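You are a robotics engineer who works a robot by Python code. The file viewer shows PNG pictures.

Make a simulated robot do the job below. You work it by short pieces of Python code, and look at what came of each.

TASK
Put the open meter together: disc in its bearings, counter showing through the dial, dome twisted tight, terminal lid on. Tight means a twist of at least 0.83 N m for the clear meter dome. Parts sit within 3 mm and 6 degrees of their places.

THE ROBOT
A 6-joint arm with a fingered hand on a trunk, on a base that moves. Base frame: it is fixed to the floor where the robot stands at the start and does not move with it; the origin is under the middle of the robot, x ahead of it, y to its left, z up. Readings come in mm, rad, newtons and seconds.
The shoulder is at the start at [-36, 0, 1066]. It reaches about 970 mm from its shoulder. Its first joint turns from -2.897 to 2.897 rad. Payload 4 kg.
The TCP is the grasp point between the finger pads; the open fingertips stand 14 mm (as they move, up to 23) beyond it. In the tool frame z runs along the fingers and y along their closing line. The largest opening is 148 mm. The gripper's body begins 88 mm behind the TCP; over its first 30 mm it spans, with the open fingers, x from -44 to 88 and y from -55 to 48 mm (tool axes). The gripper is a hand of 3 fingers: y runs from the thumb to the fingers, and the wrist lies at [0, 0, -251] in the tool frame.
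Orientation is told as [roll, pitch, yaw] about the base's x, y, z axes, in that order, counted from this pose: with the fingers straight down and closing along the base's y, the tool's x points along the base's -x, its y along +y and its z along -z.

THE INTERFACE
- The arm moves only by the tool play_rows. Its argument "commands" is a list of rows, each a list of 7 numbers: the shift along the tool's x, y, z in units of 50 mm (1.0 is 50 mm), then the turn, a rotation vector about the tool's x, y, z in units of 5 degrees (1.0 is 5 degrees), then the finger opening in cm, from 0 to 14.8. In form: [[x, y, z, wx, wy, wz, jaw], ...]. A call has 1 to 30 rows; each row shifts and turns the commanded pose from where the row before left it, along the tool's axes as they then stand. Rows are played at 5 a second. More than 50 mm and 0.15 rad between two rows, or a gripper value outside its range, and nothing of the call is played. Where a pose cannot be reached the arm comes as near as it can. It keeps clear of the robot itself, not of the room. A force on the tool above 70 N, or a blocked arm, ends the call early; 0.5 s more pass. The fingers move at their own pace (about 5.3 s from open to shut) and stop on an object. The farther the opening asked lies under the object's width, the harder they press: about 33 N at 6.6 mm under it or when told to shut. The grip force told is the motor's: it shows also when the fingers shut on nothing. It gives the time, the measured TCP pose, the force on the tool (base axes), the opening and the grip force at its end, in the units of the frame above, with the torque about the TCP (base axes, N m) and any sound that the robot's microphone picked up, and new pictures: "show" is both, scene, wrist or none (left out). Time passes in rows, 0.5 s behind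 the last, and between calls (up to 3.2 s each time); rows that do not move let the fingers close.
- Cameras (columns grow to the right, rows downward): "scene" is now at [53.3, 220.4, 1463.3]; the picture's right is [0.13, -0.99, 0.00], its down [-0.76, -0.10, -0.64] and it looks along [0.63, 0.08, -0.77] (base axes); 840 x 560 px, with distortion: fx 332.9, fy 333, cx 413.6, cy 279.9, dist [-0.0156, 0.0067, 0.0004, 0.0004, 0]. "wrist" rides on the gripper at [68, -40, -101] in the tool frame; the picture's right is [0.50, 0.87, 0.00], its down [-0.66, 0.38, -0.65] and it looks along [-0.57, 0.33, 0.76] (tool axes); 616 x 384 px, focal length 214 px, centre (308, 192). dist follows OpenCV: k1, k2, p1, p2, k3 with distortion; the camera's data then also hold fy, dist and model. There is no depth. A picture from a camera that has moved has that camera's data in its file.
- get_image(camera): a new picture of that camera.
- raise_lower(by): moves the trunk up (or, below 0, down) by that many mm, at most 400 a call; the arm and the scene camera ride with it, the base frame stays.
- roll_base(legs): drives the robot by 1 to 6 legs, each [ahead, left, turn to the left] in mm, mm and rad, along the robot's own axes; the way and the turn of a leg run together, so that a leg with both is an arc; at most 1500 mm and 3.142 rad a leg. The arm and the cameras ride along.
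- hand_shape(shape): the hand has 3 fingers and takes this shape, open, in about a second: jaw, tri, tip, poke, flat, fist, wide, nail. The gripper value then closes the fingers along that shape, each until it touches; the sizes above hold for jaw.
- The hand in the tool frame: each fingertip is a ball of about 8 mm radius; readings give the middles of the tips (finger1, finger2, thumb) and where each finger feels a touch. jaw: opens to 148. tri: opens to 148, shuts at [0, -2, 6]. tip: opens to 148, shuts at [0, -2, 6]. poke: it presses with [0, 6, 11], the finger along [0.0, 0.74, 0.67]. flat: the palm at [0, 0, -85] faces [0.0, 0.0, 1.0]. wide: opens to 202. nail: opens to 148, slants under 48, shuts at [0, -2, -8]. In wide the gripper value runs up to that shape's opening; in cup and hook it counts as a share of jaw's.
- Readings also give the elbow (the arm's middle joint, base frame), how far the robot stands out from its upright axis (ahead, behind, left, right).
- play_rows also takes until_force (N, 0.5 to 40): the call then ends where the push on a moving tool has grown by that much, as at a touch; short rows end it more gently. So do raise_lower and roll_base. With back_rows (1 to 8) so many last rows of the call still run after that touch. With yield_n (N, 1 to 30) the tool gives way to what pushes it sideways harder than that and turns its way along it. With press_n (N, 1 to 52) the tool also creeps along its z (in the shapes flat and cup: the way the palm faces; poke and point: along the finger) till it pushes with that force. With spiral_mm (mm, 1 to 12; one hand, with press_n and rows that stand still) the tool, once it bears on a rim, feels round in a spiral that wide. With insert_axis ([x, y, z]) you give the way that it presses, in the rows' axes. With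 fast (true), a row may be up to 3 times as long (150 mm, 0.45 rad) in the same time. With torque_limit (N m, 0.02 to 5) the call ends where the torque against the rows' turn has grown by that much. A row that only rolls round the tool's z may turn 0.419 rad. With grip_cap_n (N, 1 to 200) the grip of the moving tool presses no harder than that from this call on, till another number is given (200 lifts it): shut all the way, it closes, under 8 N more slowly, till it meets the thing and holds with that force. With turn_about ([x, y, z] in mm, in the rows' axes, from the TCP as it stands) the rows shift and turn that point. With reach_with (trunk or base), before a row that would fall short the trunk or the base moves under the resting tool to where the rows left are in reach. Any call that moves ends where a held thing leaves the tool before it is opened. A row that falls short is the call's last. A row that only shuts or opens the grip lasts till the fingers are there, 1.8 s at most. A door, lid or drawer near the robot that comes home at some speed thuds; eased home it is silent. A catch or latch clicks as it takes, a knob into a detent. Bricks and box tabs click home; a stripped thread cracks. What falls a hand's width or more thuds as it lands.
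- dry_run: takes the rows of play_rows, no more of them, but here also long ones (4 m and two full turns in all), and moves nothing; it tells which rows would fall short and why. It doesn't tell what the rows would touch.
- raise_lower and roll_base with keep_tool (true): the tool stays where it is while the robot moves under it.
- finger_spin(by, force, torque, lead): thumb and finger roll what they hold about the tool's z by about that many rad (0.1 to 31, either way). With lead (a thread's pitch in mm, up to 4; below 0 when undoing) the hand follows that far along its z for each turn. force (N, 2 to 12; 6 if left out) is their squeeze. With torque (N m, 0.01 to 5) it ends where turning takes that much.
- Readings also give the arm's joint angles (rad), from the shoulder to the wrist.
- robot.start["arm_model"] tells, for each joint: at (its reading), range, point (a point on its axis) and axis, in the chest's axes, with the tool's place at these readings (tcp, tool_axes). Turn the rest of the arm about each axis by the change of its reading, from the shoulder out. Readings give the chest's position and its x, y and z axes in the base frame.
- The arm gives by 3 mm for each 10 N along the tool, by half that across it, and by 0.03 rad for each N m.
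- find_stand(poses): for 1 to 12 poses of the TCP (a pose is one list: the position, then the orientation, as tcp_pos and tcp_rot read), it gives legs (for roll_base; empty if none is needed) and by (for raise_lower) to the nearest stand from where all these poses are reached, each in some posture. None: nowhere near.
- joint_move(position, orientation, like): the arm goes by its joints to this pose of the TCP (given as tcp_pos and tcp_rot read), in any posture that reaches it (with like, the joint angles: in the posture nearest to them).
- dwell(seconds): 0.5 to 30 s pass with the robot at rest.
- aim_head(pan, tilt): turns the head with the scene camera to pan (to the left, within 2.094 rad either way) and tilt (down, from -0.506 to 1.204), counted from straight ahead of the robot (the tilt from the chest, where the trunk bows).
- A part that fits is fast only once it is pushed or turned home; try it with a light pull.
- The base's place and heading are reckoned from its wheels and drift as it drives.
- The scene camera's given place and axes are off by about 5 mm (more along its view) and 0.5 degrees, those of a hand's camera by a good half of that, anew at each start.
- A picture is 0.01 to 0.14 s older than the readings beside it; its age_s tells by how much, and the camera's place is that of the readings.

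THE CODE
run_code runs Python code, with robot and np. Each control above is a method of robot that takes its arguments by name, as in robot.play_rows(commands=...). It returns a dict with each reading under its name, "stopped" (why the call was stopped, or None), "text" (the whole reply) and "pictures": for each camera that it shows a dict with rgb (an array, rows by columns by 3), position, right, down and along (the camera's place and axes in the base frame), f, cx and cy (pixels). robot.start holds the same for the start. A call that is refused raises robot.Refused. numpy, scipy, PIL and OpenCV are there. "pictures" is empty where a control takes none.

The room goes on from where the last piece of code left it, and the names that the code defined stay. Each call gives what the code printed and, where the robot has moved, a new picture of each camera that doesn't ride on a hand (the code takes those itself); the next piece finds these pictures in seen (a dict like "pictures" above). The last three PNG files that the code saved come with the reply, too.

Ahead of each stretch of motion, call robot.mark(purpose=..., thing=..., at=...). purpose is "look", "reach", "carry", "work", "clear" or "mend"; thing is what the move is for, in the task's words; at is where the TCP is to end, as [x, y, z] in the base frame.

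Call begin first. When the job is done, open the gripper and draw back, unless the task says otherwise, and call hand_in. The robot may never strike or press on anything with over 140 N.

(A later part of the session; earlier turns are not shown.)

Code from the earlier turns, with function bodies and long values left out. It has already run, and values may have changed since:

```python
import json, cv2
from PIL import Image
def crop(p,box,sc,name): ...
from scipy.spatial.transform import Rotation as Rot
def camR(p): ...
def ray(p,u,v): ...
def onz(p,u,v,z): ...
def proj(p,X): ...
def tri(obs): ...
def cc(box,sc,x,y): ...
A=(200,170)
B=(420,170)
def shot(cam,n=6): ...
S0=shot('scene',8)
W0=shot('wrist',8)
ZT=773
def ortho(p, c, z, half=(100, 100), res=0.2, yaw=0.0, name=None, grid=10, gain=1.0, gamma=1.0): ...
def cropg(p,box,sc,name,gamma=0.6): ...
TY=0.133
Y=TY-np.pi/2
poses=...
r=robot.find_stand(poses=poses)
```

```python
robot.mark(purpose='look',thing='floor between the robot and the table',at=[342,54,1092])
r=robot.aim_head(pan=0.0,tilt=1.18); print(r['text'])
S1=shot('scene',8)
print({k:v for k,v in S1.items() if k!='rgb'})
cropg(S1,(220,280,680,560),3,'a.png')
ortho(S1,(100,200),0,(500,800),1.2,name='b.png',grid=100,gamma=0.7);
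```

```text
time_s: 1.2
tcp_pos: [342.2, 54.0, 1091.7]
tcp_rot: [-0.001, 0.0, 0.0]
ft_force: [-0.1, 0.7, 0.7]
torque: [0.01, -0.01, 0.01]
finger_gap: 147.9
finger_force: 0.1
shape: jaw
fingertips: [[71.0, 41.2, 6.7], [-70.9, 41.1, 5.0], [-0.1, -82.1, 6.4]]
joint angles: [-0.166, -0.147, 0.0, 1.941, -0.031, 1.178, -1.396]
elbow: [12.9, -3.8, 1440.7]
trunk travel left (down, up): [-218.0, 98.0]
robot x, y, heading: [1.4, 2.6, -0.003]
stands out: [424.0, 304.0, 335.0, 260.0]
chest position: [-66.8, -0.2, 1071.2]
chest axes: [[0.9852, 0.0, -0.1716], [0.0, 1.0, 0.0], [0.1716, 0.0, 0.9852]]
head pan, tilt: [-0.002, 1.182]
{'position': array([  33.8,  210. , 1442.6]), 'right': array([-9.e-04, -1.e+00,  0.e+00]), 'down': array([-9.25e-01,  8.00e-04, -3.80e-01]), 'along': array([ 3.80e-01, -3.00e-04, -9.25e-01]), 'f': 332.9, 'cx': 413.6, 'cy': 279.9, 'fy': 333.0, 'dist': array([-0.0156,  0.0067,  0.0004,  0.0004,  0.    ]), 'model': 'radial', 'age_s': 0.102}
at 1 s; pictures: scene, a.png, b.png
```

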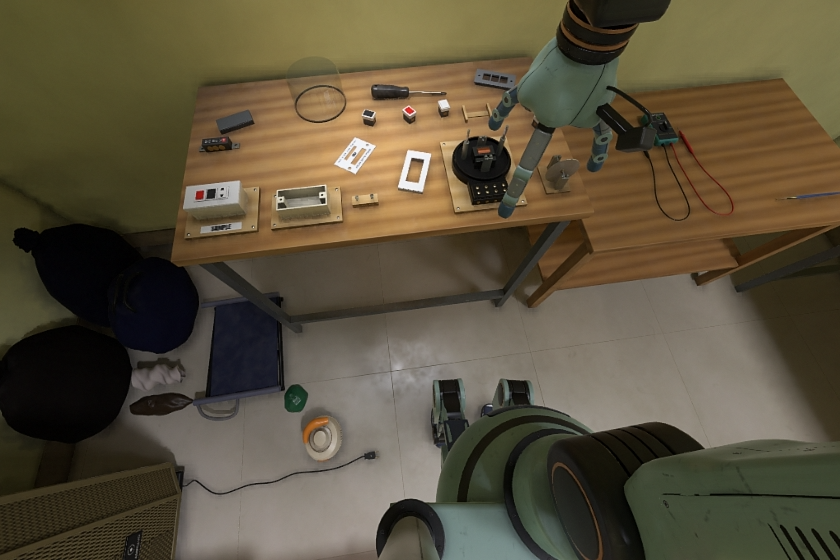

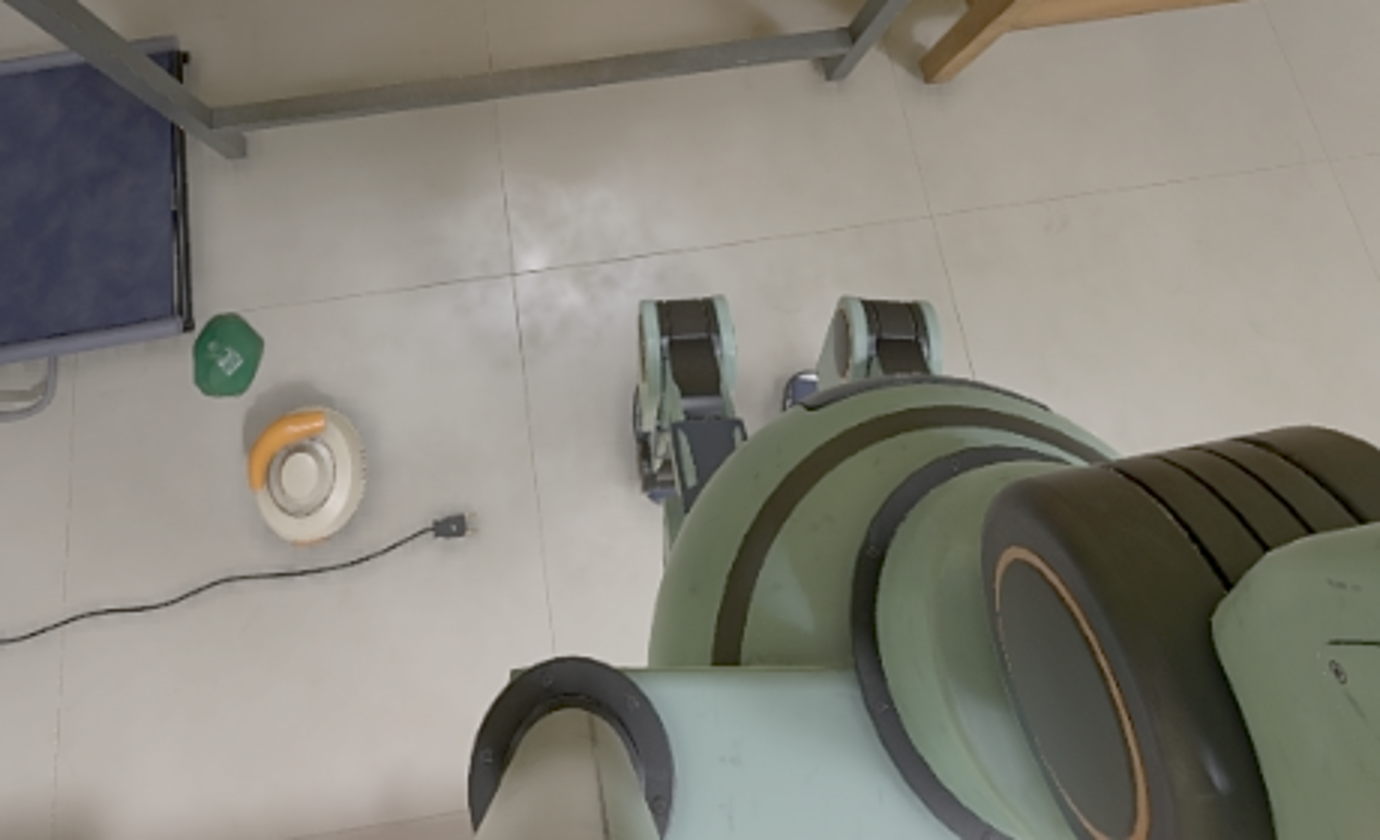

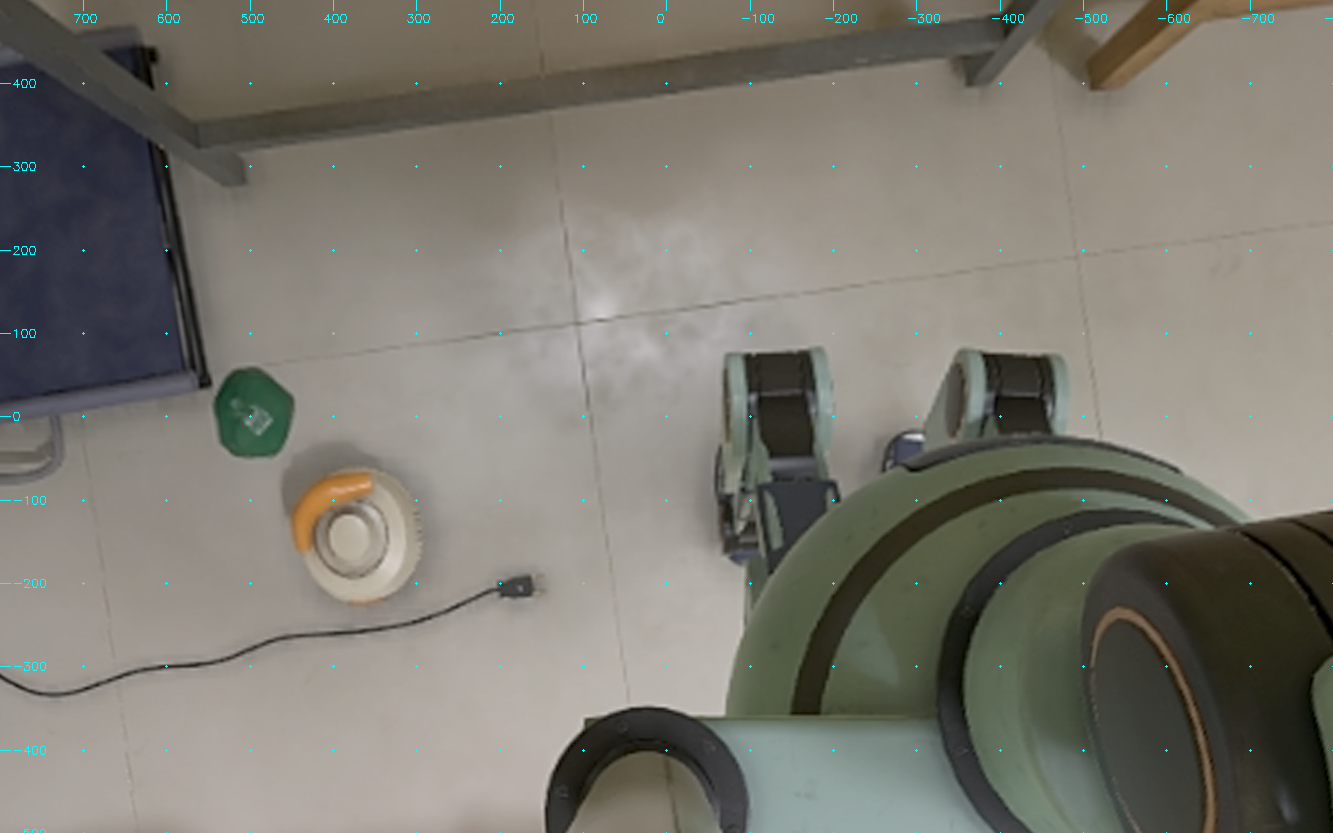

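```python
robot.mark(purpose='reach',thing='disc',at=[602,384,1092])
r=robot.roll_base(legs=[[260,325,0]]); print(r['text'])
S2=shot('scene',8); W2=shot('wrist',8)
print({k:v for k,v in S2.items() if k!='rgb'})
crop(W2,(0,0,616,384),2.5,'a.png')
```

```text
time_s: 4.7
tcp_pos: [598.0, 378.9, 1092.4]
tcp_rot: [-0.001, 0.0, -0.002]
ft_force: [-0.4, 0.2, -0.5]
torque: [0.0, 0.01, 0.02]
finger_gap: 147.9
finger_force: 0.0
shape: jaw
fingertips: [[71.0, 41.2, 6.7], [-70.9, 41.1, 5.0], [-0.1, -82.1, 6.4]]
joint angles: [-0.166, -0.147, 0.0, 1.941, -0.031, 1.178, -1.396]
elbow: [272.5, 322.5, 1438.4]
trunk travel left (down, up): [-218.0, 98.0]
robot x, y, heading: [262.0, 326.5, -0.001]
stands out: [424.0, 304.0, 334.0, 260.0]
chest position: [192.5, 325.7, 1070.4]
chest axes: [[0.9852, -0.0016, -0.1716], [0.0017, 1.0, 0.0003], [0.1716, -0.0006, 0.9852]]
head pan, tilt: [-0.002, 1.182]
{'position': array([ 292. ,  535.7, 1442.6]), 'right': array([-2.7e-03, -1.0e+00, -3.0e-04]), 'down': array([-0.925 ,  0.0026, -0.3799]), 'along': array([ 3.799e-01, -8.000e-04, -9.250e-01]), 'f': 332.9, 'cx': 413.6, 'cy': 279.9, 'fy': 333.0, 'dist': array([-0.0156,  0.0067,  0.0004,  0.0004,  0.    ]), 'model': 'radial', 'age_s': 0.082}
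at 5 s; pictures: scene, a.png
```

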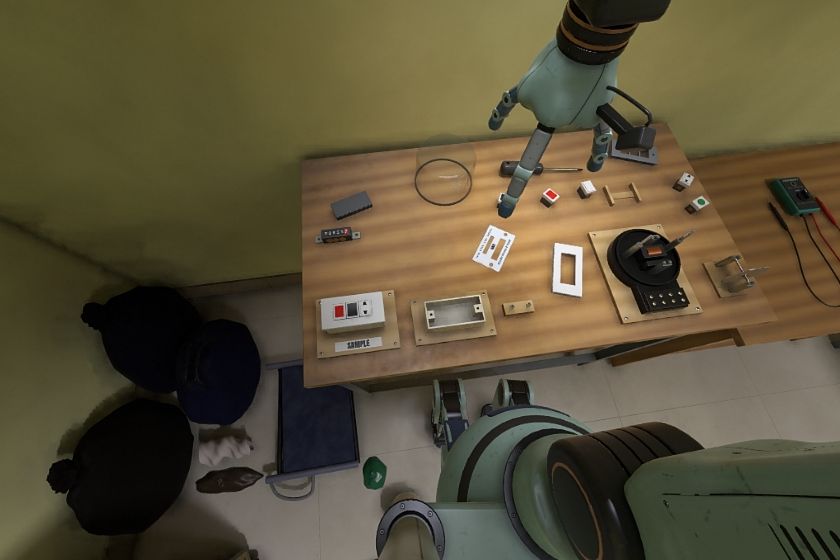

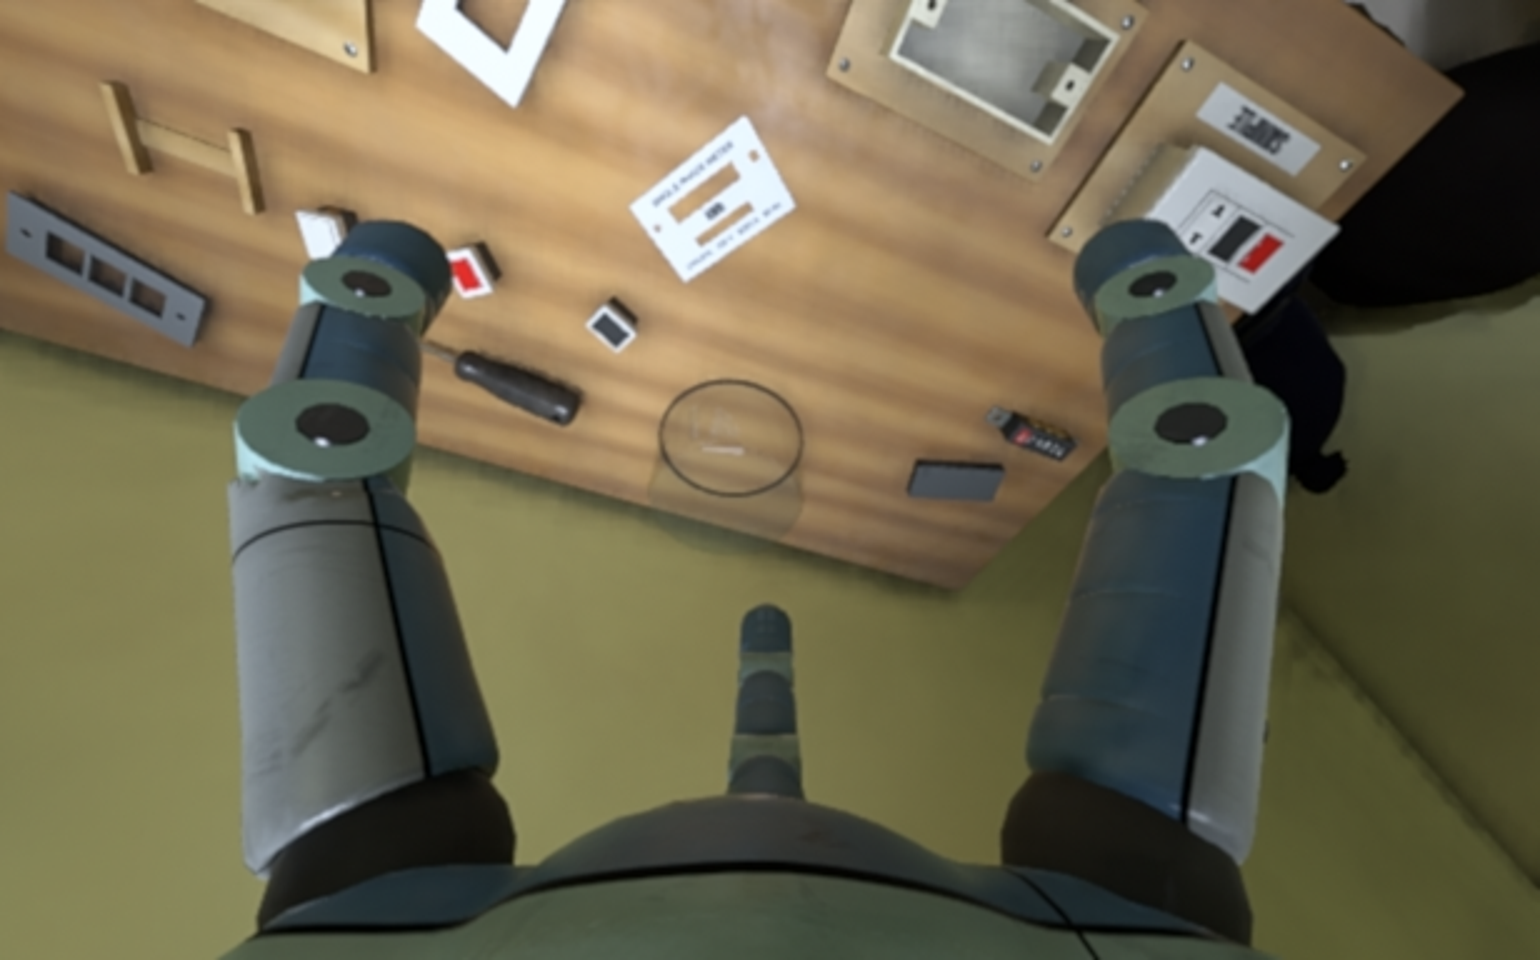

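```python
def cropt(p,box,sc,name,gamma=0.7,pts=None,step=10,lines=None):
    im=(255*(p['rgb']/255.)**gamma).astype(np.uint8)
    im=np.array(Image.fromarray(im).crop(box).resize((int((box[2]-box[0])*sc),int((box[3]-box[1])*sc)),Image.BICUBIC))
    f=lambda u,v:(int(round((u-box[0]+.5)*sc-.5)),int(round((v-box[1]+.5)*sc-.5)))
    for u in range(-(-box[0]//step)*step,box[2],step):
        x,_=f(u,0); cv2.line(im,(x,0),(x,8),(0,255,255),1); cv2.putText(im,str(u),(x-12,20),0,0.4,(0,255,255))
    for v in range(-(-box[1]//step)*step,box[3],step):
        _,y=f(0,v); cv2.line(im,(0,y),(8,y),(0,255,255),1); cv2.putText(im,str(v),(10,y+4),0,0.4,(0,255,255))
    if pts is not None:
        for q in proj(p,pts): cv2.circle(im,f(*q),2,(255,0,0),-1)
    if lines is not None:
        for L in lines:
            q=np.array([f(*a) for a in proj(p,L)],np.int32); cv2.polylines(im,[q],False,(0,255,0),1,cv2.LINE_AA)
    Image.fromarray(im).save(name)
cropt(S2,(580,215,780,330),8,'a.png')
cropt(S2,(305,180,385,255),12,'b.png')
cropt(S2,(460,215,530,280),14,'c.png',gamma=1.3)
```

```text
at 5 s; pictures: a.png, b.png, c.png
```

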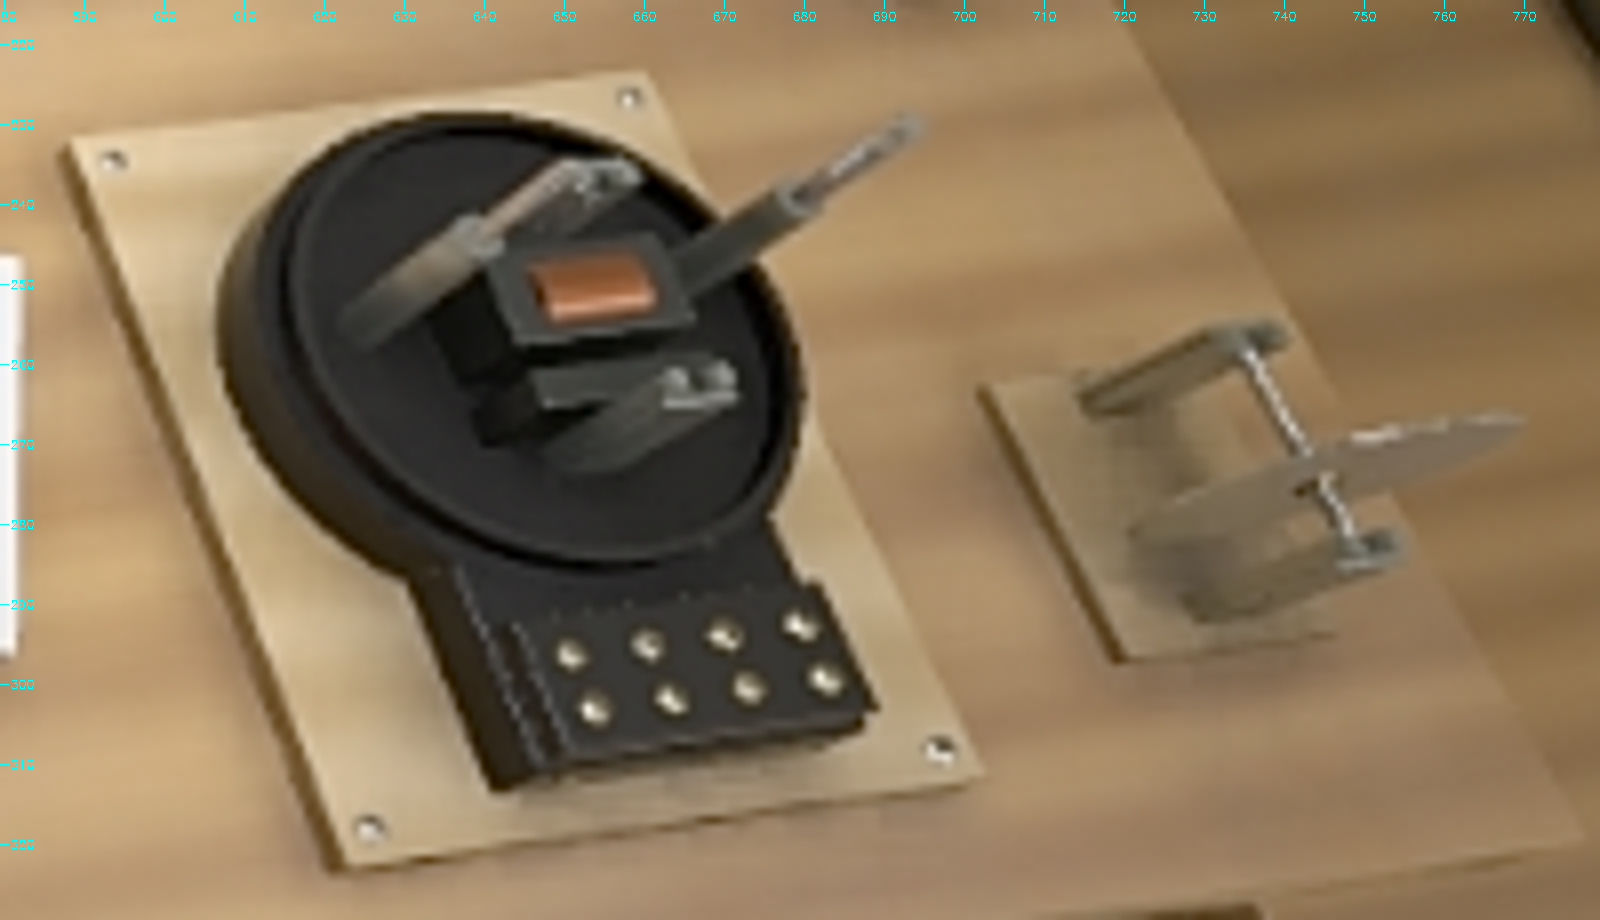

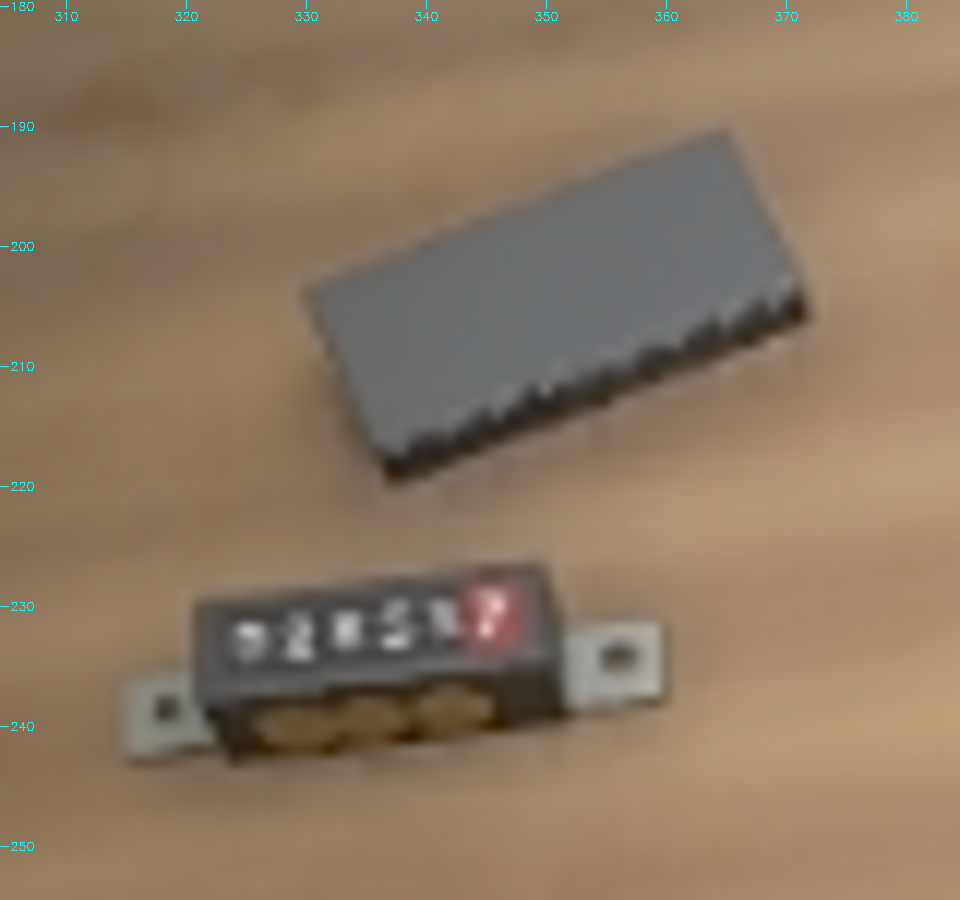

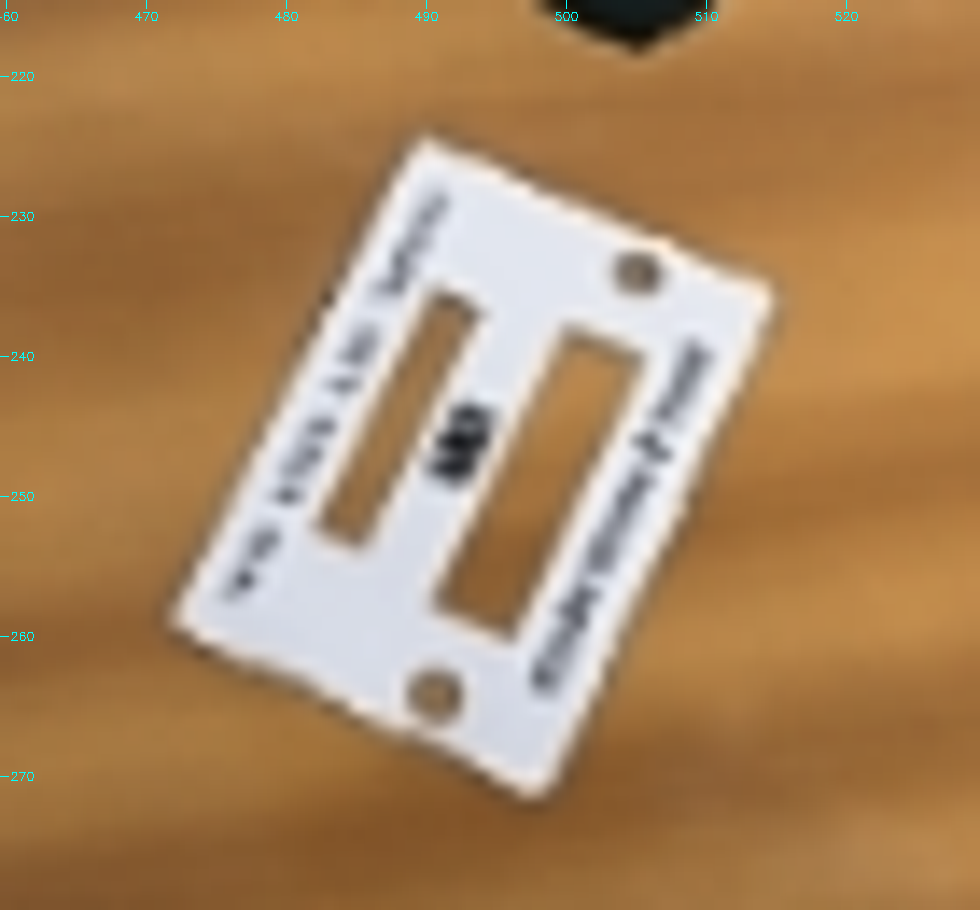

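```python
cropt(S1,(435,115,595,225),9,'a.png')
ortho(S2,(640,300),ZT,(300,560),0.7,name='b.png',grid=50);
ortho(W2,(640,300),ZT,(300,560),0.7,name='c.png',grid=50);
```

```text
at 5 s; pictures: a.png, b.png, c.png
```

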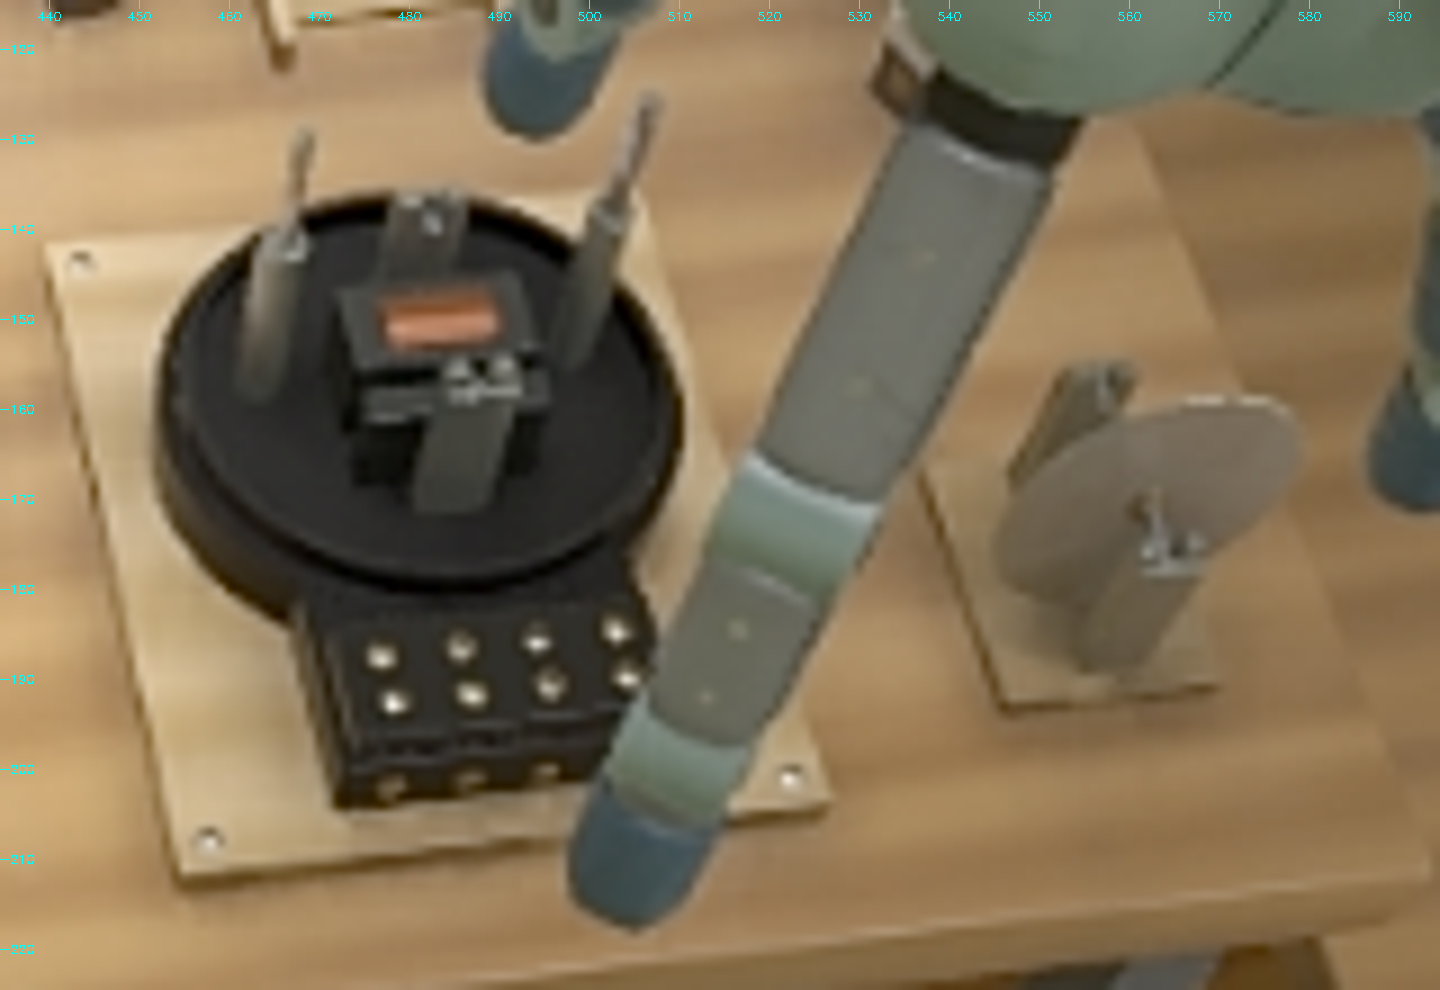

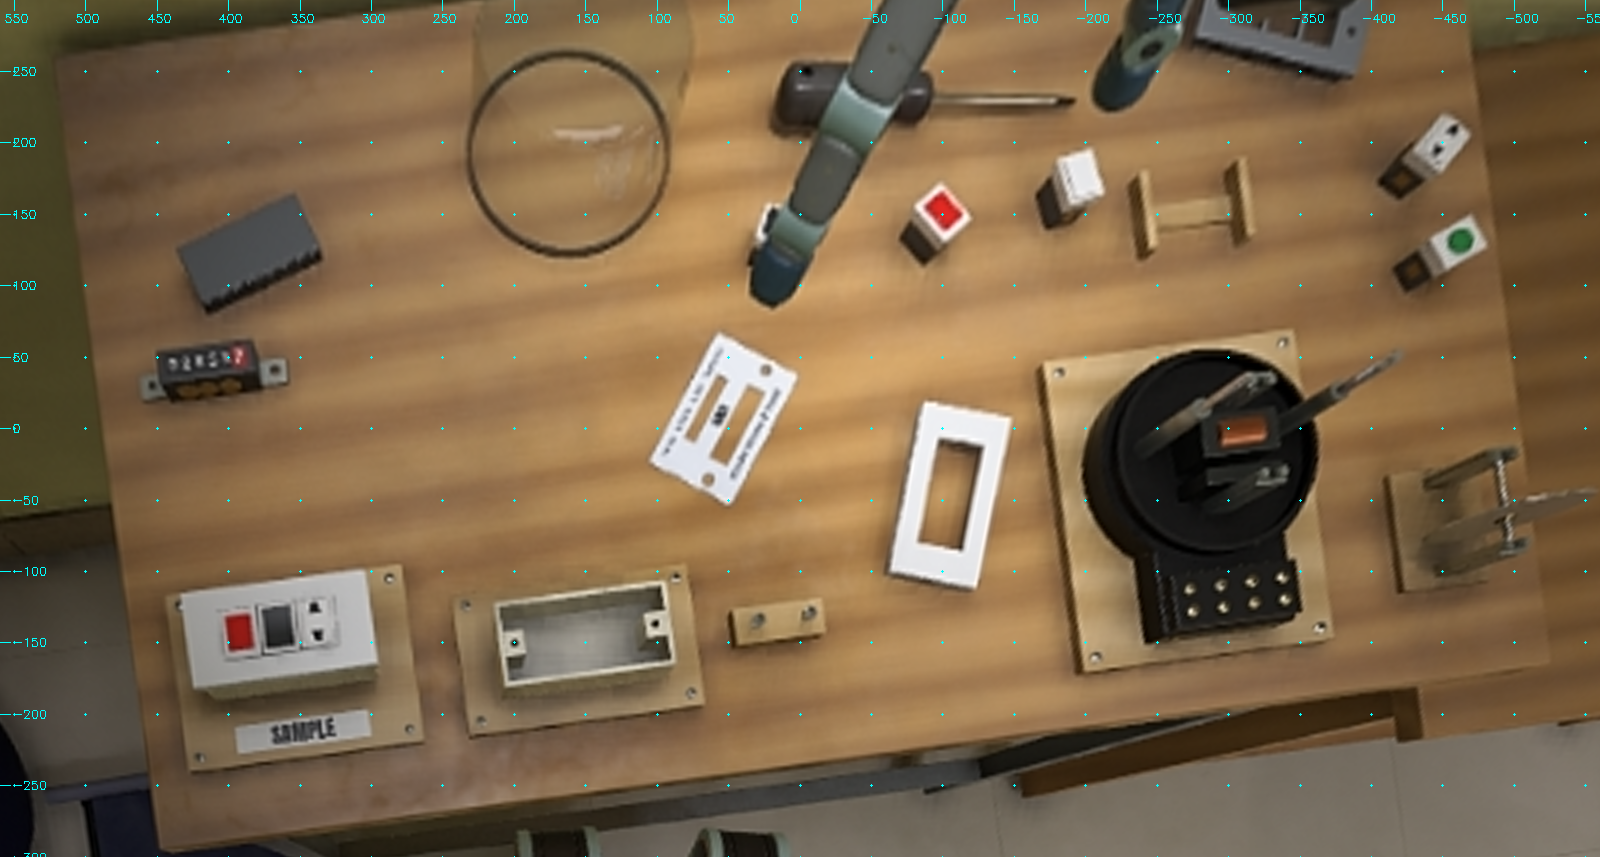

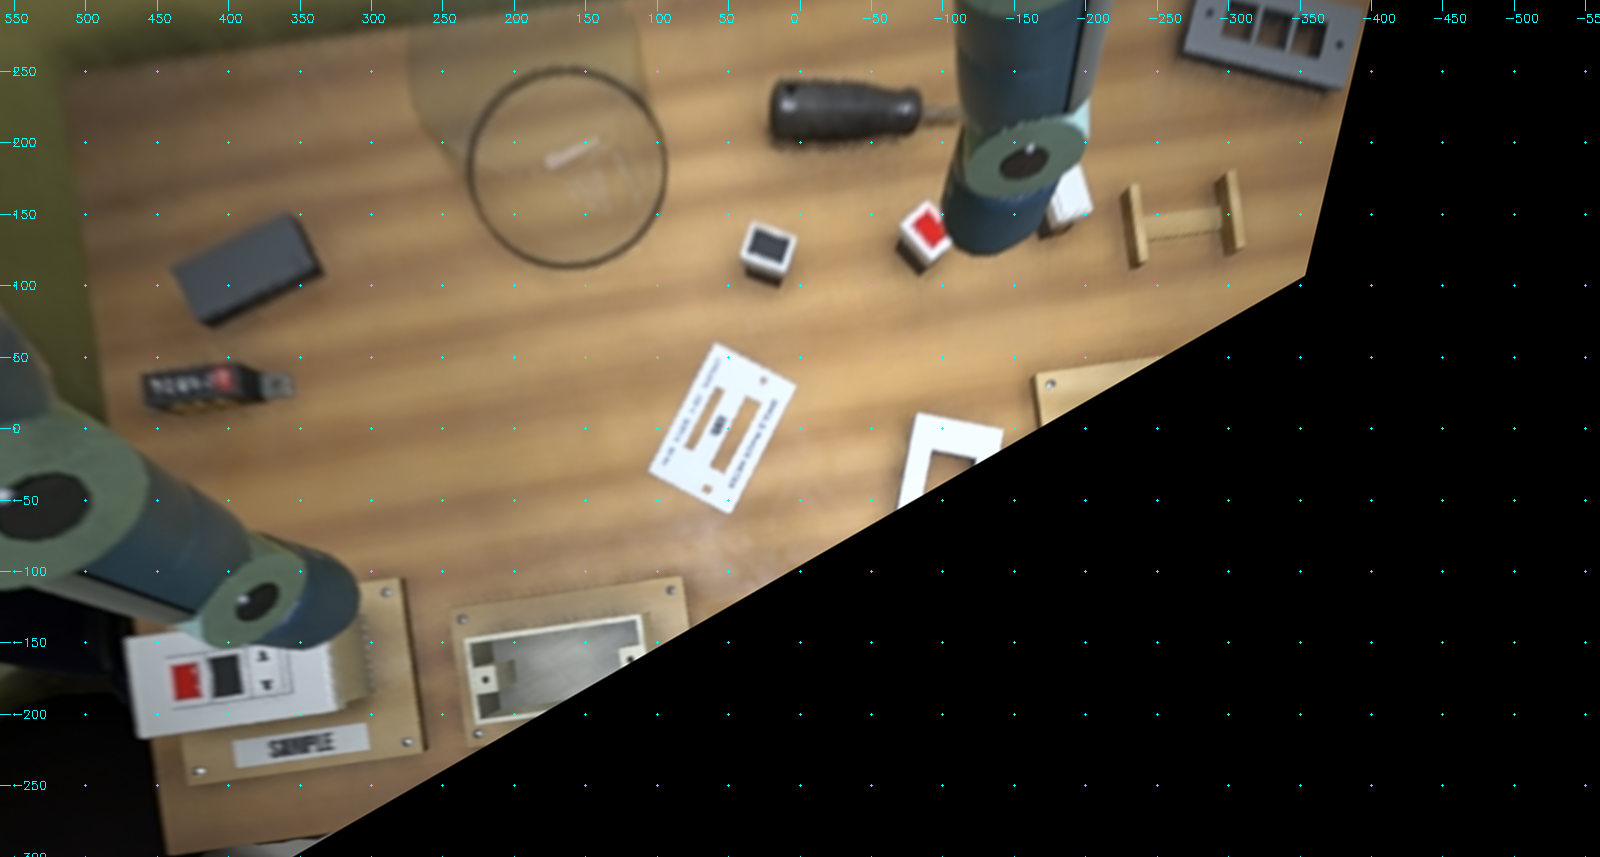

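```python
from scipy.optimize import least_squares
from scipy.sparse import lil_matrix
V={}
def addv(n,p,kind,stand=1): p['kind']=kind;p['stand']=stand;V[n]=p
addv('S0',S0,'s',0);addv('S1',S1,'s',0);addv('W0',W0,'w',0);addv('S2',S2,'s');addv('W2',W2,'w')
CAL=dict(s=np.zeros(8),w=np.zeros(8),d=np.array([-6,-9,0.]),v={})
def cor(p,name=None,cal=None,kind=None):
    cal=cal or CAL
    kind=kind or p.get('kind') or ('s' if p['rgb'].shape[1]==840 else 'w')
    q=dict(p); R=camR(p); U,_,Vt=np.linalg.svd(R); R=U@Vt; t=np.array(p['position'],float); c=cal[kind]
    t=t+R@c[:3]; R=R@Rot.from_rotvec(c[3:6]).as_matrix()
    q['f']=p['f']*(1+c[6]); q['fy']=p.get('fy',p['f'])*(1+c[6])
    d=np.array(p['dist'],float).copy() if p.get('dist') is not None else np.zeros(5); d[0]+=c[7]; q['dist']=d
    if p.get('stand',1)==0:
        D=Rot.from_rotvec([0,0,cal['d'][2]]).as_matrix(); c0=np.array([640,300,0.])
        t=D@(t-c0)+c0+[cal['d'][0],cal['d'][1],0]; R=D@R
    if name in cal['v']:
        e=cal['v'][name]; t=t+e[:3]; R=Rot.from_rotvec(e[3:]).as_matrix()@R
    q['position']=t;q['right'],q['down'],q['along']=R.T
    return q
def C(n): return cor(V[n],n)
def proj(p,X):
    X=np.atleast_2d(np.array(X,float)); cam=(X-p['position'])@camR(p); x=cam[:,0]/cam[:,2]; y=cam[:,1]/cam[:,2]
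    if p.get('dist') is not None:
        k1,k2,p1,p2,k3=p['dist']; r2=x*x+y*y; f=1+k1*r2+k2*r2*r2
        x,y=x*f+2*p1*x*y+p2*(r2+2*x*x),y*f+p1*(r2+2*y*y)+2*p2*x*y
    return np.stack([x*p['f']+p['cx'],y*p.get('fy',p['f'])+p['cy']],-1)
def match(pa,pb,X,h=12,srch=14,res=0.4,blur=1.0):
    a=ortho(pa,X,X[2],(h,h),res,grid=0).astype(np.float32); b=ortho(pb,X,X[2],(h+srch,h+srch),res,grid=0).astype(np.float32)
    a=cv2.GaussianBlur(a,(0,0),blur/res);b=cv2.GaussianBlur(b,(0,0),blur/res)
    m=cv2.matchTemplate(b,a,cv2.TM_CCOEFF_NORMED); i,j=np.unravel_index(m.argmax(),m.shape)
    if i in(0,m.shape[0]-1) or j in (0,m.shape[1]-1): return None,0
    di=.5*(m[i-1,j]-m[i+1,j])/(m[i-1,j]-2*m[i,j]+m[i+1,j]); dj=.5*(m[i,j-1]-m[i,j+1])/(m[i,j-1]-2*m[i,j]+m[i,j+1])
    n=(m.shape[0]-1)/2
    Y=np.array(X,float)+[-(i+di-n)*res,-(j+dj-n)*res,0]
    return proj(pb,Y)[0],m[i,j]
def inview(p,X,m=8):
    if ((np.array(X)-p['position'])@p['along'])<20: return False
    u,v=proj(p,X)[0]; return m<u<p['rgb'].shape[1]-m and m<v<p['rgb'].shape[0]-m
def o2p(x,y): return proj(S2,[940-(y+.5)*.7,860-(x+.5)*.7,ZT])[0]
feat={'dA':(720,333,774),'dB':(797,375,774),'dC':(730,505,774),'dD':(650,462,774),'dM':(720,415,774),
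'mBL':(1055,370,780),'mBR':(1285,340,780),'mFL':(1093,660,780),'mFR':(1323,630,780),
'b1':(465,604,780),'b2':(678,575,780),'b3':(481,722,780),'b4':(692,694,780),'s1':(390,577,780),'s2':(410,730,780),'s3':(200,758,780),'sL':(303,731,779),
'w1':(927,402,780),'w2':(1012,418,780),'w3':(976,588,780),'w4':(890,571,780),'h1':(1146,212,780),'h2':(1240,205,780),
't1':(1191,600,812),'t4':(1283,588,812),'dm1':(568,256,776),'cR':(275,370,776),'st':(1402,588,777)}
OBS={};P3={}
for k,(x,y,z) in feat.items():
    if k in('dm1','h1','h2'): continue
    uv=o2p(x,y); X=onz(S2,*uv,z); P3[k]=X; OBS[k]={'S2':uv}; out=[]
    for n in V:
        if n=='S2' or not inview(C(n),X): continue
        q,sc=match(C('S2'),C(n),X,h=14,srch=16,blur=1.5)
        out.append((n,round(float(sc),2)))
        if sc>0.8: OBS[k][n]=q
    print(k,out)
def BA(verbose=True,sv=(0.3,0.001),extra=None):
    names=list(V); ks=[k for k in OBS if len(OBS[k])>=2]
    def unpack(x):
        cal=dict(s=x[:8],w=x[8:16],d=x[16:19],v={n:x[19+6*i:25+6*i] for i,n in enumerate(names)})
        return cal,x[19+6*len(names):].reshape(-1,3)
    sig=np.r_[[4,4,6,.007,.007,.007,.004,.003],[2,2,3,.004,.004,.004,.004,.003],[20,20,.03],np.tile([sv[0]]*3+[sv[1]]*3,len(names))]
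    by={n:([i for i,k in enumerate(ks) if n in OBS[k]]) for n in names}
    uv={n:np.array([OBS[ks[i]][n] for i in by[n]]) for n in names}
    def res(x,raw=False):
        cal,P=unpack(x); out=[]; rr={}
        for n in names:
            if by[n]:
                e=proj(cor(V[n],n,cal),P[by[n]])-uv[n]; rr[n]=e; e=e.ravel()/0.35
                out.append(np.sign(e)*np.sqrt(2*2.25*(np.sqrt(1+e*e/2.25)-1)))
        if raw: return rr
        if extra: out.append(extra(cal,dict(zip(ks,P))))
        return np.concatenate(out+[x[:len(sig)]/sig])
    x0=np.r_[CAL['s'],CAL['w'],CAL['d'],np.concatenate([CAL['v'].get(n,np.zeros(6)) for n in names]),np.concatenate([P3[k] for k in ks])]
    r=least_squares(res,x0,x_scale=np.r_[sig,np.ones(3*len(ks))],max_nfev=40)
    cal,P=unpack(r.x); CAL.update(cal)
    sd=np.sqrt(np.diag(np.linalg.pinv(r.jac.T@r.jac,rcond=1e-15,hermitian=True)))
    for k,X in zip(ks,P): P3[k]=X
    rr=res(r.x,True)
    np.set_printoptions(suppress=True,linewidth=160)
    print('s',cal['s'].round(4),'\nw',cal['w'].round(4),'\n sd',sd[8:16].round(4),'\nd',cal['d'].round(4))
    for n in rr:
        e=np.linalg.norm(rr[n],axis=1); print(n,len(e),'rms',np.sqrt((e**2).mean()).round(2),cal['v'][n].round(4),[(ks[by[n][i]],round(e[i],1)) for i in np.where(e>1)[0]])
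    if verbose:
        for i,k in enumerate(ks):
            if verbose is True or k in verbose: print(k,P[i].round(1),sd[len(sig)+3*i:len(sig)+3*i+3].round(1),len(OBS[k]))
def man(k,**o):
    OBS.setdefault(k,{}).update({n:np.array(v,float) for n,v in o.items()})
    P3[k]=tri([(C(n),*v) for n,v in OBS[k].items()])[0]
c1=lambda x,y:cc((435,115),9,x,y); c2=lambda x,y:cc((580,215),8,x,y); cw=lambda x,y:cc((190,110),8,x,y)
man('pinR',S1=c1(650,99),S2=c2(915,122),W0=cw(208,775))
man('pinL',S1=c1(303,134),S2=c2(570,168),W0=cw(550,853))
man('shR',S1=c1(610,215),S2=c2(800,197),W0=cw(262,660))
man('shL',S1=c1(286,245),S2=c2(478,236),W0=cw(570,745))
man('hub',S1=c1(1146,500),S2=c2(1320,474))
man('fkN',S1=c1(483,380),S2=c2(700,388))
man('fkF',S1=c1(430,203),S2=c2(605,172))
man('skN',S1=c1(1173,555),S2=c2(1368,548))
man('skF',S1=c1(1100,378),S2=c2(1250,335))
BA()
```

```text
dA [('S0', 1.0), ('S1', 0.99), ('W0', 0.97), ('W2', 1.0)]
dB [('S0', 0.99), ('S1', 1.0), ('W0', 0.97), ('W2', 0.99)]
dC [('S0', 0.99), ('S1', 1.0), ('W0', 0.98), ('W2', 0.98)]
dD [('S0', 0.99), ('S1', 0.99), ('W0', 0.96), ('W2', 0.99)]
dM [('S0', 0.98), ('S1', 0.98), ('W0', 0.86), ('W2', 0.97)]
mBL [('S0', 0.94), ('S1', 0.93), ('W0', 0.91), ('W2', 0.97)]
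mBR [('S0', 0.0), ('S1', 0.0), ('W0', 0.94)]
mFL [('S0', 0.85), ('S1', 0.8), ('W0', 0.8)]
mFR [('S0', 0.0), ('S1', 0.88), ('W0', 0.88)]
b1 [('S0', 0.0), ('S1', 0.0), ('W0', 0.59), ('W2', 0.82)]
b2 [('S0', 0.76), ('S1', 0.72), ('W0', 0.67), ('W2', 0.72)]
b3 [('S0', 0.88), ('S1', 0.87), ('W0', 0.0), ('W2', 0.65)]
b4 [('S0', 0.96), ('S1', 0.96), ('W0', 0.87)]
s1 [('S0', 0.92), ('S1', 0.91), ('W0', 0.0), ('W2', 0.94)]
s2 [('S0', 0.94), ('S1', 0.93), ('W0', 0.58), ('W2', 0.86)]
s3 [('S0', 0.91), ('S1', 0.93), ('W0', 0.0), ('W2', 0.84)]
sL [('S0', 0.93), ('S1', 0.94), ('W0', 0.39), ('W2', 0.95)]
w1 [('S0', 0.99), ('S1', 0.99), ('W0', 0.98), ('W2', 1.0)]
w2 [('S0', 0.99), ('S1', 0.98), ('W0', 0.98), ('W2', 0.85)]
w3 [('S0', 0.99), ('S1', 0.99), ('W0', 0.98)]
w4 [('S0', 0.97), ('S1', 0.96), ('W0', 0.97)]
t1 [('S0', 0.96), ('S1', 0.97), ('W0', 0.79)]
t4 [('S0', 0.98), ('S1', 0.87), ('W0', 0.94)]
cR [('S0', 0.83), ('S1', 0.83), ('W0', 0.0), ('W2', 0.78)]
st [('S0', 0.89), ('S1', 0.79), ('W0', 0.76)]
s [ 2.584   2.9083  7.1213 -0.0018  0.0002 -0.0046  0.0027  0.0025] 
w [ 0.0988  0.8345  0.1744  0.0002  0.0001  0.0007  0.0008 -0.0012] 
 sd [1.9201 1.7672 2.7353 0.0025 0.0031 0.0029 0.0036 0.0022] 
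d [-3.2128 -1.7813 -0.0017]
S0 21 rms 0.27 [ 0.0382 -0.017   0.0271 -0.0003 -0.0003 -0.0001] []
S1 29 rms 0.22 [-0.016   0.0111 -0.0141 -0.      0.0001  0.0001] []
W0 19 rms 0.47 [-0.0229  0.0056 -0.0001  0.      0.0003  0.0001] [('shR', np.float64(1.1)), ('shL', np.float64(1.2))]
S2 33 rms 0.66 [-0.0344 -0.0036 -0.0239  0.0003  0.0001  0.0001] [('mFL', np.float64(3.4)), ('w2', np.float64(1.0))]
W2 13 rms 0.2 [ 0.0351  0.004   0.0111 -0.     -0.0002 -0.0001] []
dA [698.3 357.7 777.5] [3.7 2.4 5.7] 5
dB [669.9 304.2 777. ] [3.5 2.5 5.7] 5
dC [580.2 349.7 776.8] [2.9 2.3 5.6] 5
dD [609.4 405.  777.8] [3.  2.3 5.7] 5
dM [641.7 357.3 777.6] [3.3 2.4 5.7] 5
mBL [668.7 132.8 785.5] [3.5 3.3 5.6] 5
mBR [690.6 -22.8 784.8] [4.  4.4 5.9] 2
mFL [478.9 107.1 789.6] [2.7 3.4 5.6] 3
mFR [495.1 -51.5 783. ] [3.  4.5 5.9] 3
b1 [509.7 531.9 784.3] [2.5 2.6 5.7] 2
b3 [428.3 520.7 786.4] [2.4 2.6 5.8] 3
b4 [447.7 377.9 786.6] [2.4 2.4 5.6] 4
s1 [526.4 582.2 786.5] [2.6 2.9 5.6] 4
s2 [422.6 568.3 786.4] [2.2 2.8 5.6] 4
s3 [403.7 710.2 786.1] [2.3 3.7 5.9] 4
sL [422.3 640.2 786. ] [2.3 3.2 5.7] 4
w1 [646.9 219.6 786.2] [3.3 2.8 5.6] 5
w2 [638.5 162.7 783.3] [3.3 3.1 5.6] 5
w3 [520.7 186.2 786.1] [2.8 2.9 5.6] 4
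w4 [531.4 244.7 787.2] [2.8 2.6 5.6] 4
t1 [504.6  60.9 812.7] [2.9 3.7 5.5] 3
t4 [513.    0.9 812.2] [2.9 4.  5.5] 4
cR [669.5 661.6 780. ] [3.8 3.5 6.1] 3
st [ 526.  -111.1  776.3] [3.3 5.  6.1] 2
pinR [617.6   3.7 891.3] [3.4 4.  5. ] 3
pinL [605.6  88.1 890.2] [3.2 3.4 4.8] 3
shR [616.6   4.2 854.1] [3.5 4.  5.3] 3
shL [606.5  86.6 853.3] [3.2 3.5 5.1] 3
hub [ 558.8 -137.6  817.7] [3.4 5.2 5.9] 2
fkN [567.8  39.5 849.2] [3.2 3.9 5.3] 2
fkF [626.2  47.8 850.3] [3.6 3.9 5.4] 2
skN [ 538.1 -139.5  820.5] [3.4 5.2 5.9] 2
skF [ 596.2 -130.7  820.9] [3.6 5.2 5.9] 2
at 5 s; pictures: none, as the robot has not moved
```

```python
from scipy.interpolate import PchipInterpolator, CubicSpline
from scipy.spatial.transform import Slerp
D0=np.diag([-1.,1,-1])
def RM(rpy): return Rot.from_euler('xyz',rpy).as_matrix()@D0
def RPY(R): return Rot.from_matrix(R@D0).as_euler('xyz')
ST={}
def upd(r,cmd=None):
    ST['p']=np.array(r['tcp_pos'],float); ST['R']=RM(r['tcp_rot']); ST['r']=r
    if cmd is None or r.get('stopped'): ST['cp'],ST['cR']=ST['p'].copy(),ST['R'].copy()
    else: ST['cp'],ST['cR']=cmd
upd(r); ST['jaw']=14.8
def rows_for(poses,jaws,start=None):
    p,R=start or (ST['p'],ST['R']); rows=[]
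    for (q,Q),j in zip(poses,jaws):
        d=R.T@(q-p)/50; w_=Rot.from_matrix(R.T@Q).as_rotvec()/np.radians(5)
        rows.append([*map(float,d),*map(float,w_),float(j)]); p,R=q,Q
    return rows
def plan(pos,rpy=None,jaw=None,via=(),step=40,rstep=0.13,nmin=2,rot_win=(0,1),jaw_win=(0,0.01),start=None,dyaw=None):
    p0,R0=start or (ST['p'],ST['R'])
    pts=np.array([p0,*via,pos],float); sl=np.r_[0,np.cumsum(np.linalg.norm(np.diff(pts,axis=0),axis=1)+1e-6)]
    sp=PchipInterpolator(sl/sl[-1],pts); tt=np.linspace(0,1,400); pp=sp(tt); L=np.r_[0,np.cumsum(np.linalg.norm(np.diff(pp,axis=0),axis=1)+1e-9)]
    e0=RPY(R0); e1=e0.copy() if rpy is None else np.array(rpy,float)
    e1[2]=e0[2]+((e1[2]-e0[2]+np.pi)%(2*np.pi)-np.pi if dyaw is None else dyaw)
    j0=ST['jaw']; j1=j0 if jaw is None else jaw
    for n in range(nmin,200):
        t=np.arange(n+1)/n; a=min(0.5,2.5/n); vm=1/(1-a)
        u=np.where(t<a,vm*t*t/(2*a),np.where(t>1-a,1-vm*(1-t)**2/(2*a),vm*(t-a/2)))
        P=sp(np.interp(u*L[-1],L,tt)); ur=np.clip((u-rot_win[0])/(rot_win[1]-rot_win[0]),0,1)
        Rs=[RM(e0+(e1-e0)*x) for x in ur]
        if np.linalg.norm(np.diff(P,axis=0),axis=1).max()<=step and max(Rot.from_matrix(a_.T@b_).magnitude() for a_,b_ in zip(Rs,Rs[1:]))<=rstep: break
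    uj=np.clip((t-jaw_win[0])/(jaw_win[1]-jaw_win[0]),0,1)
    return rows_for(list(zip(P,Rs))[1:],(j0+(j1-j0)*uj)[1:],(p0,R0)),(P[-1],Rs[-1])
KEYS=('time_s','tcp_pos','tcp_rot','ft_force','torque','finger_gap','finger_force','fingertips')
SKIP=('elbow','stands out','chest axes','head pan','robot x','shape')
def show(r): print(' | '.join(l for l in r['text'].split('\n') if not l.startswith(SKIP)),'| stopped:',r['stopped'])
def play(rows,cmd=None,quiet=False,**kw):
    for i in range(0,len(rows),30):
        r=robot.play_rows(commands=rows[i:i+30],**kw)
        if r['stopped']: break
    upd(r,cmd); ST['jaw']=rows[-1][6]
    if not quiet: show(r)
    return r
def go(pos,rpy=None,jaw=None,kw={},hold=0,**k):
    rows,cmd=plan(pos,rpy,jaw,**k); rows+=[[0,0,0,0,0,0,rows[-1][6]]]*hold
    print(len(rows),'rows'); return play(rows,cmd,**kw)
def dry(pos,rpy=None,jaw=None,**k):
    rows,cmd=plan(pos,rpy,jaw,**k); print(len(rows),robot.dry_run(commands=rows[:30])['text'])
dry([585,105,948],[0,0,-1.25],11.0)
robot.mark(purpose='reach',thing='disc',at=[559,-137,845])
go([585,105,948],[0,0,-1.25],11.0)
addv('W3',shot('wrist',8),'w'); addv('S3',shot('scene',8),'s')
cropt(V['W3'],(0,0,616,384),2.5,'a.png',gamma=0.8,step=50)
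```

```text
13 every row is in reach
fingertips at the last pose, as now bent (base frame): [[603.0, 186.0, 941.0], [648.0, 51.0, 941.0], [509.0, 80.0, 941.0]]
13 rows
time_s: 7.7 | tcp_pos: [587.5, 106.1, 945.8] | tcp_rot: [0.001, 0.005, -1.246] | ft_force: [0.9, 0.8, 0.5] | torque: [0.02, 0.04, 0.02] | finger_gap: 108.2 | finger_force: 0.1 | fingertips: [[54.0, 31.1, 6.3], [-53.6, 30.8, 5.5], [-0.1, -63.0, 5.6]] | joint angles: [0.579, 0.171, 0.0, 2.023, 0.136, 0.81, -0.991] | joints allow a turn about the tool's z of: [4.014, -1.92] | trunk travel left (down, up): [-218.0, 98.0] | chest position: [192.7, 326.1, 1070.4] | stopped: None
at 8 s; pictures: scene, a.png
```

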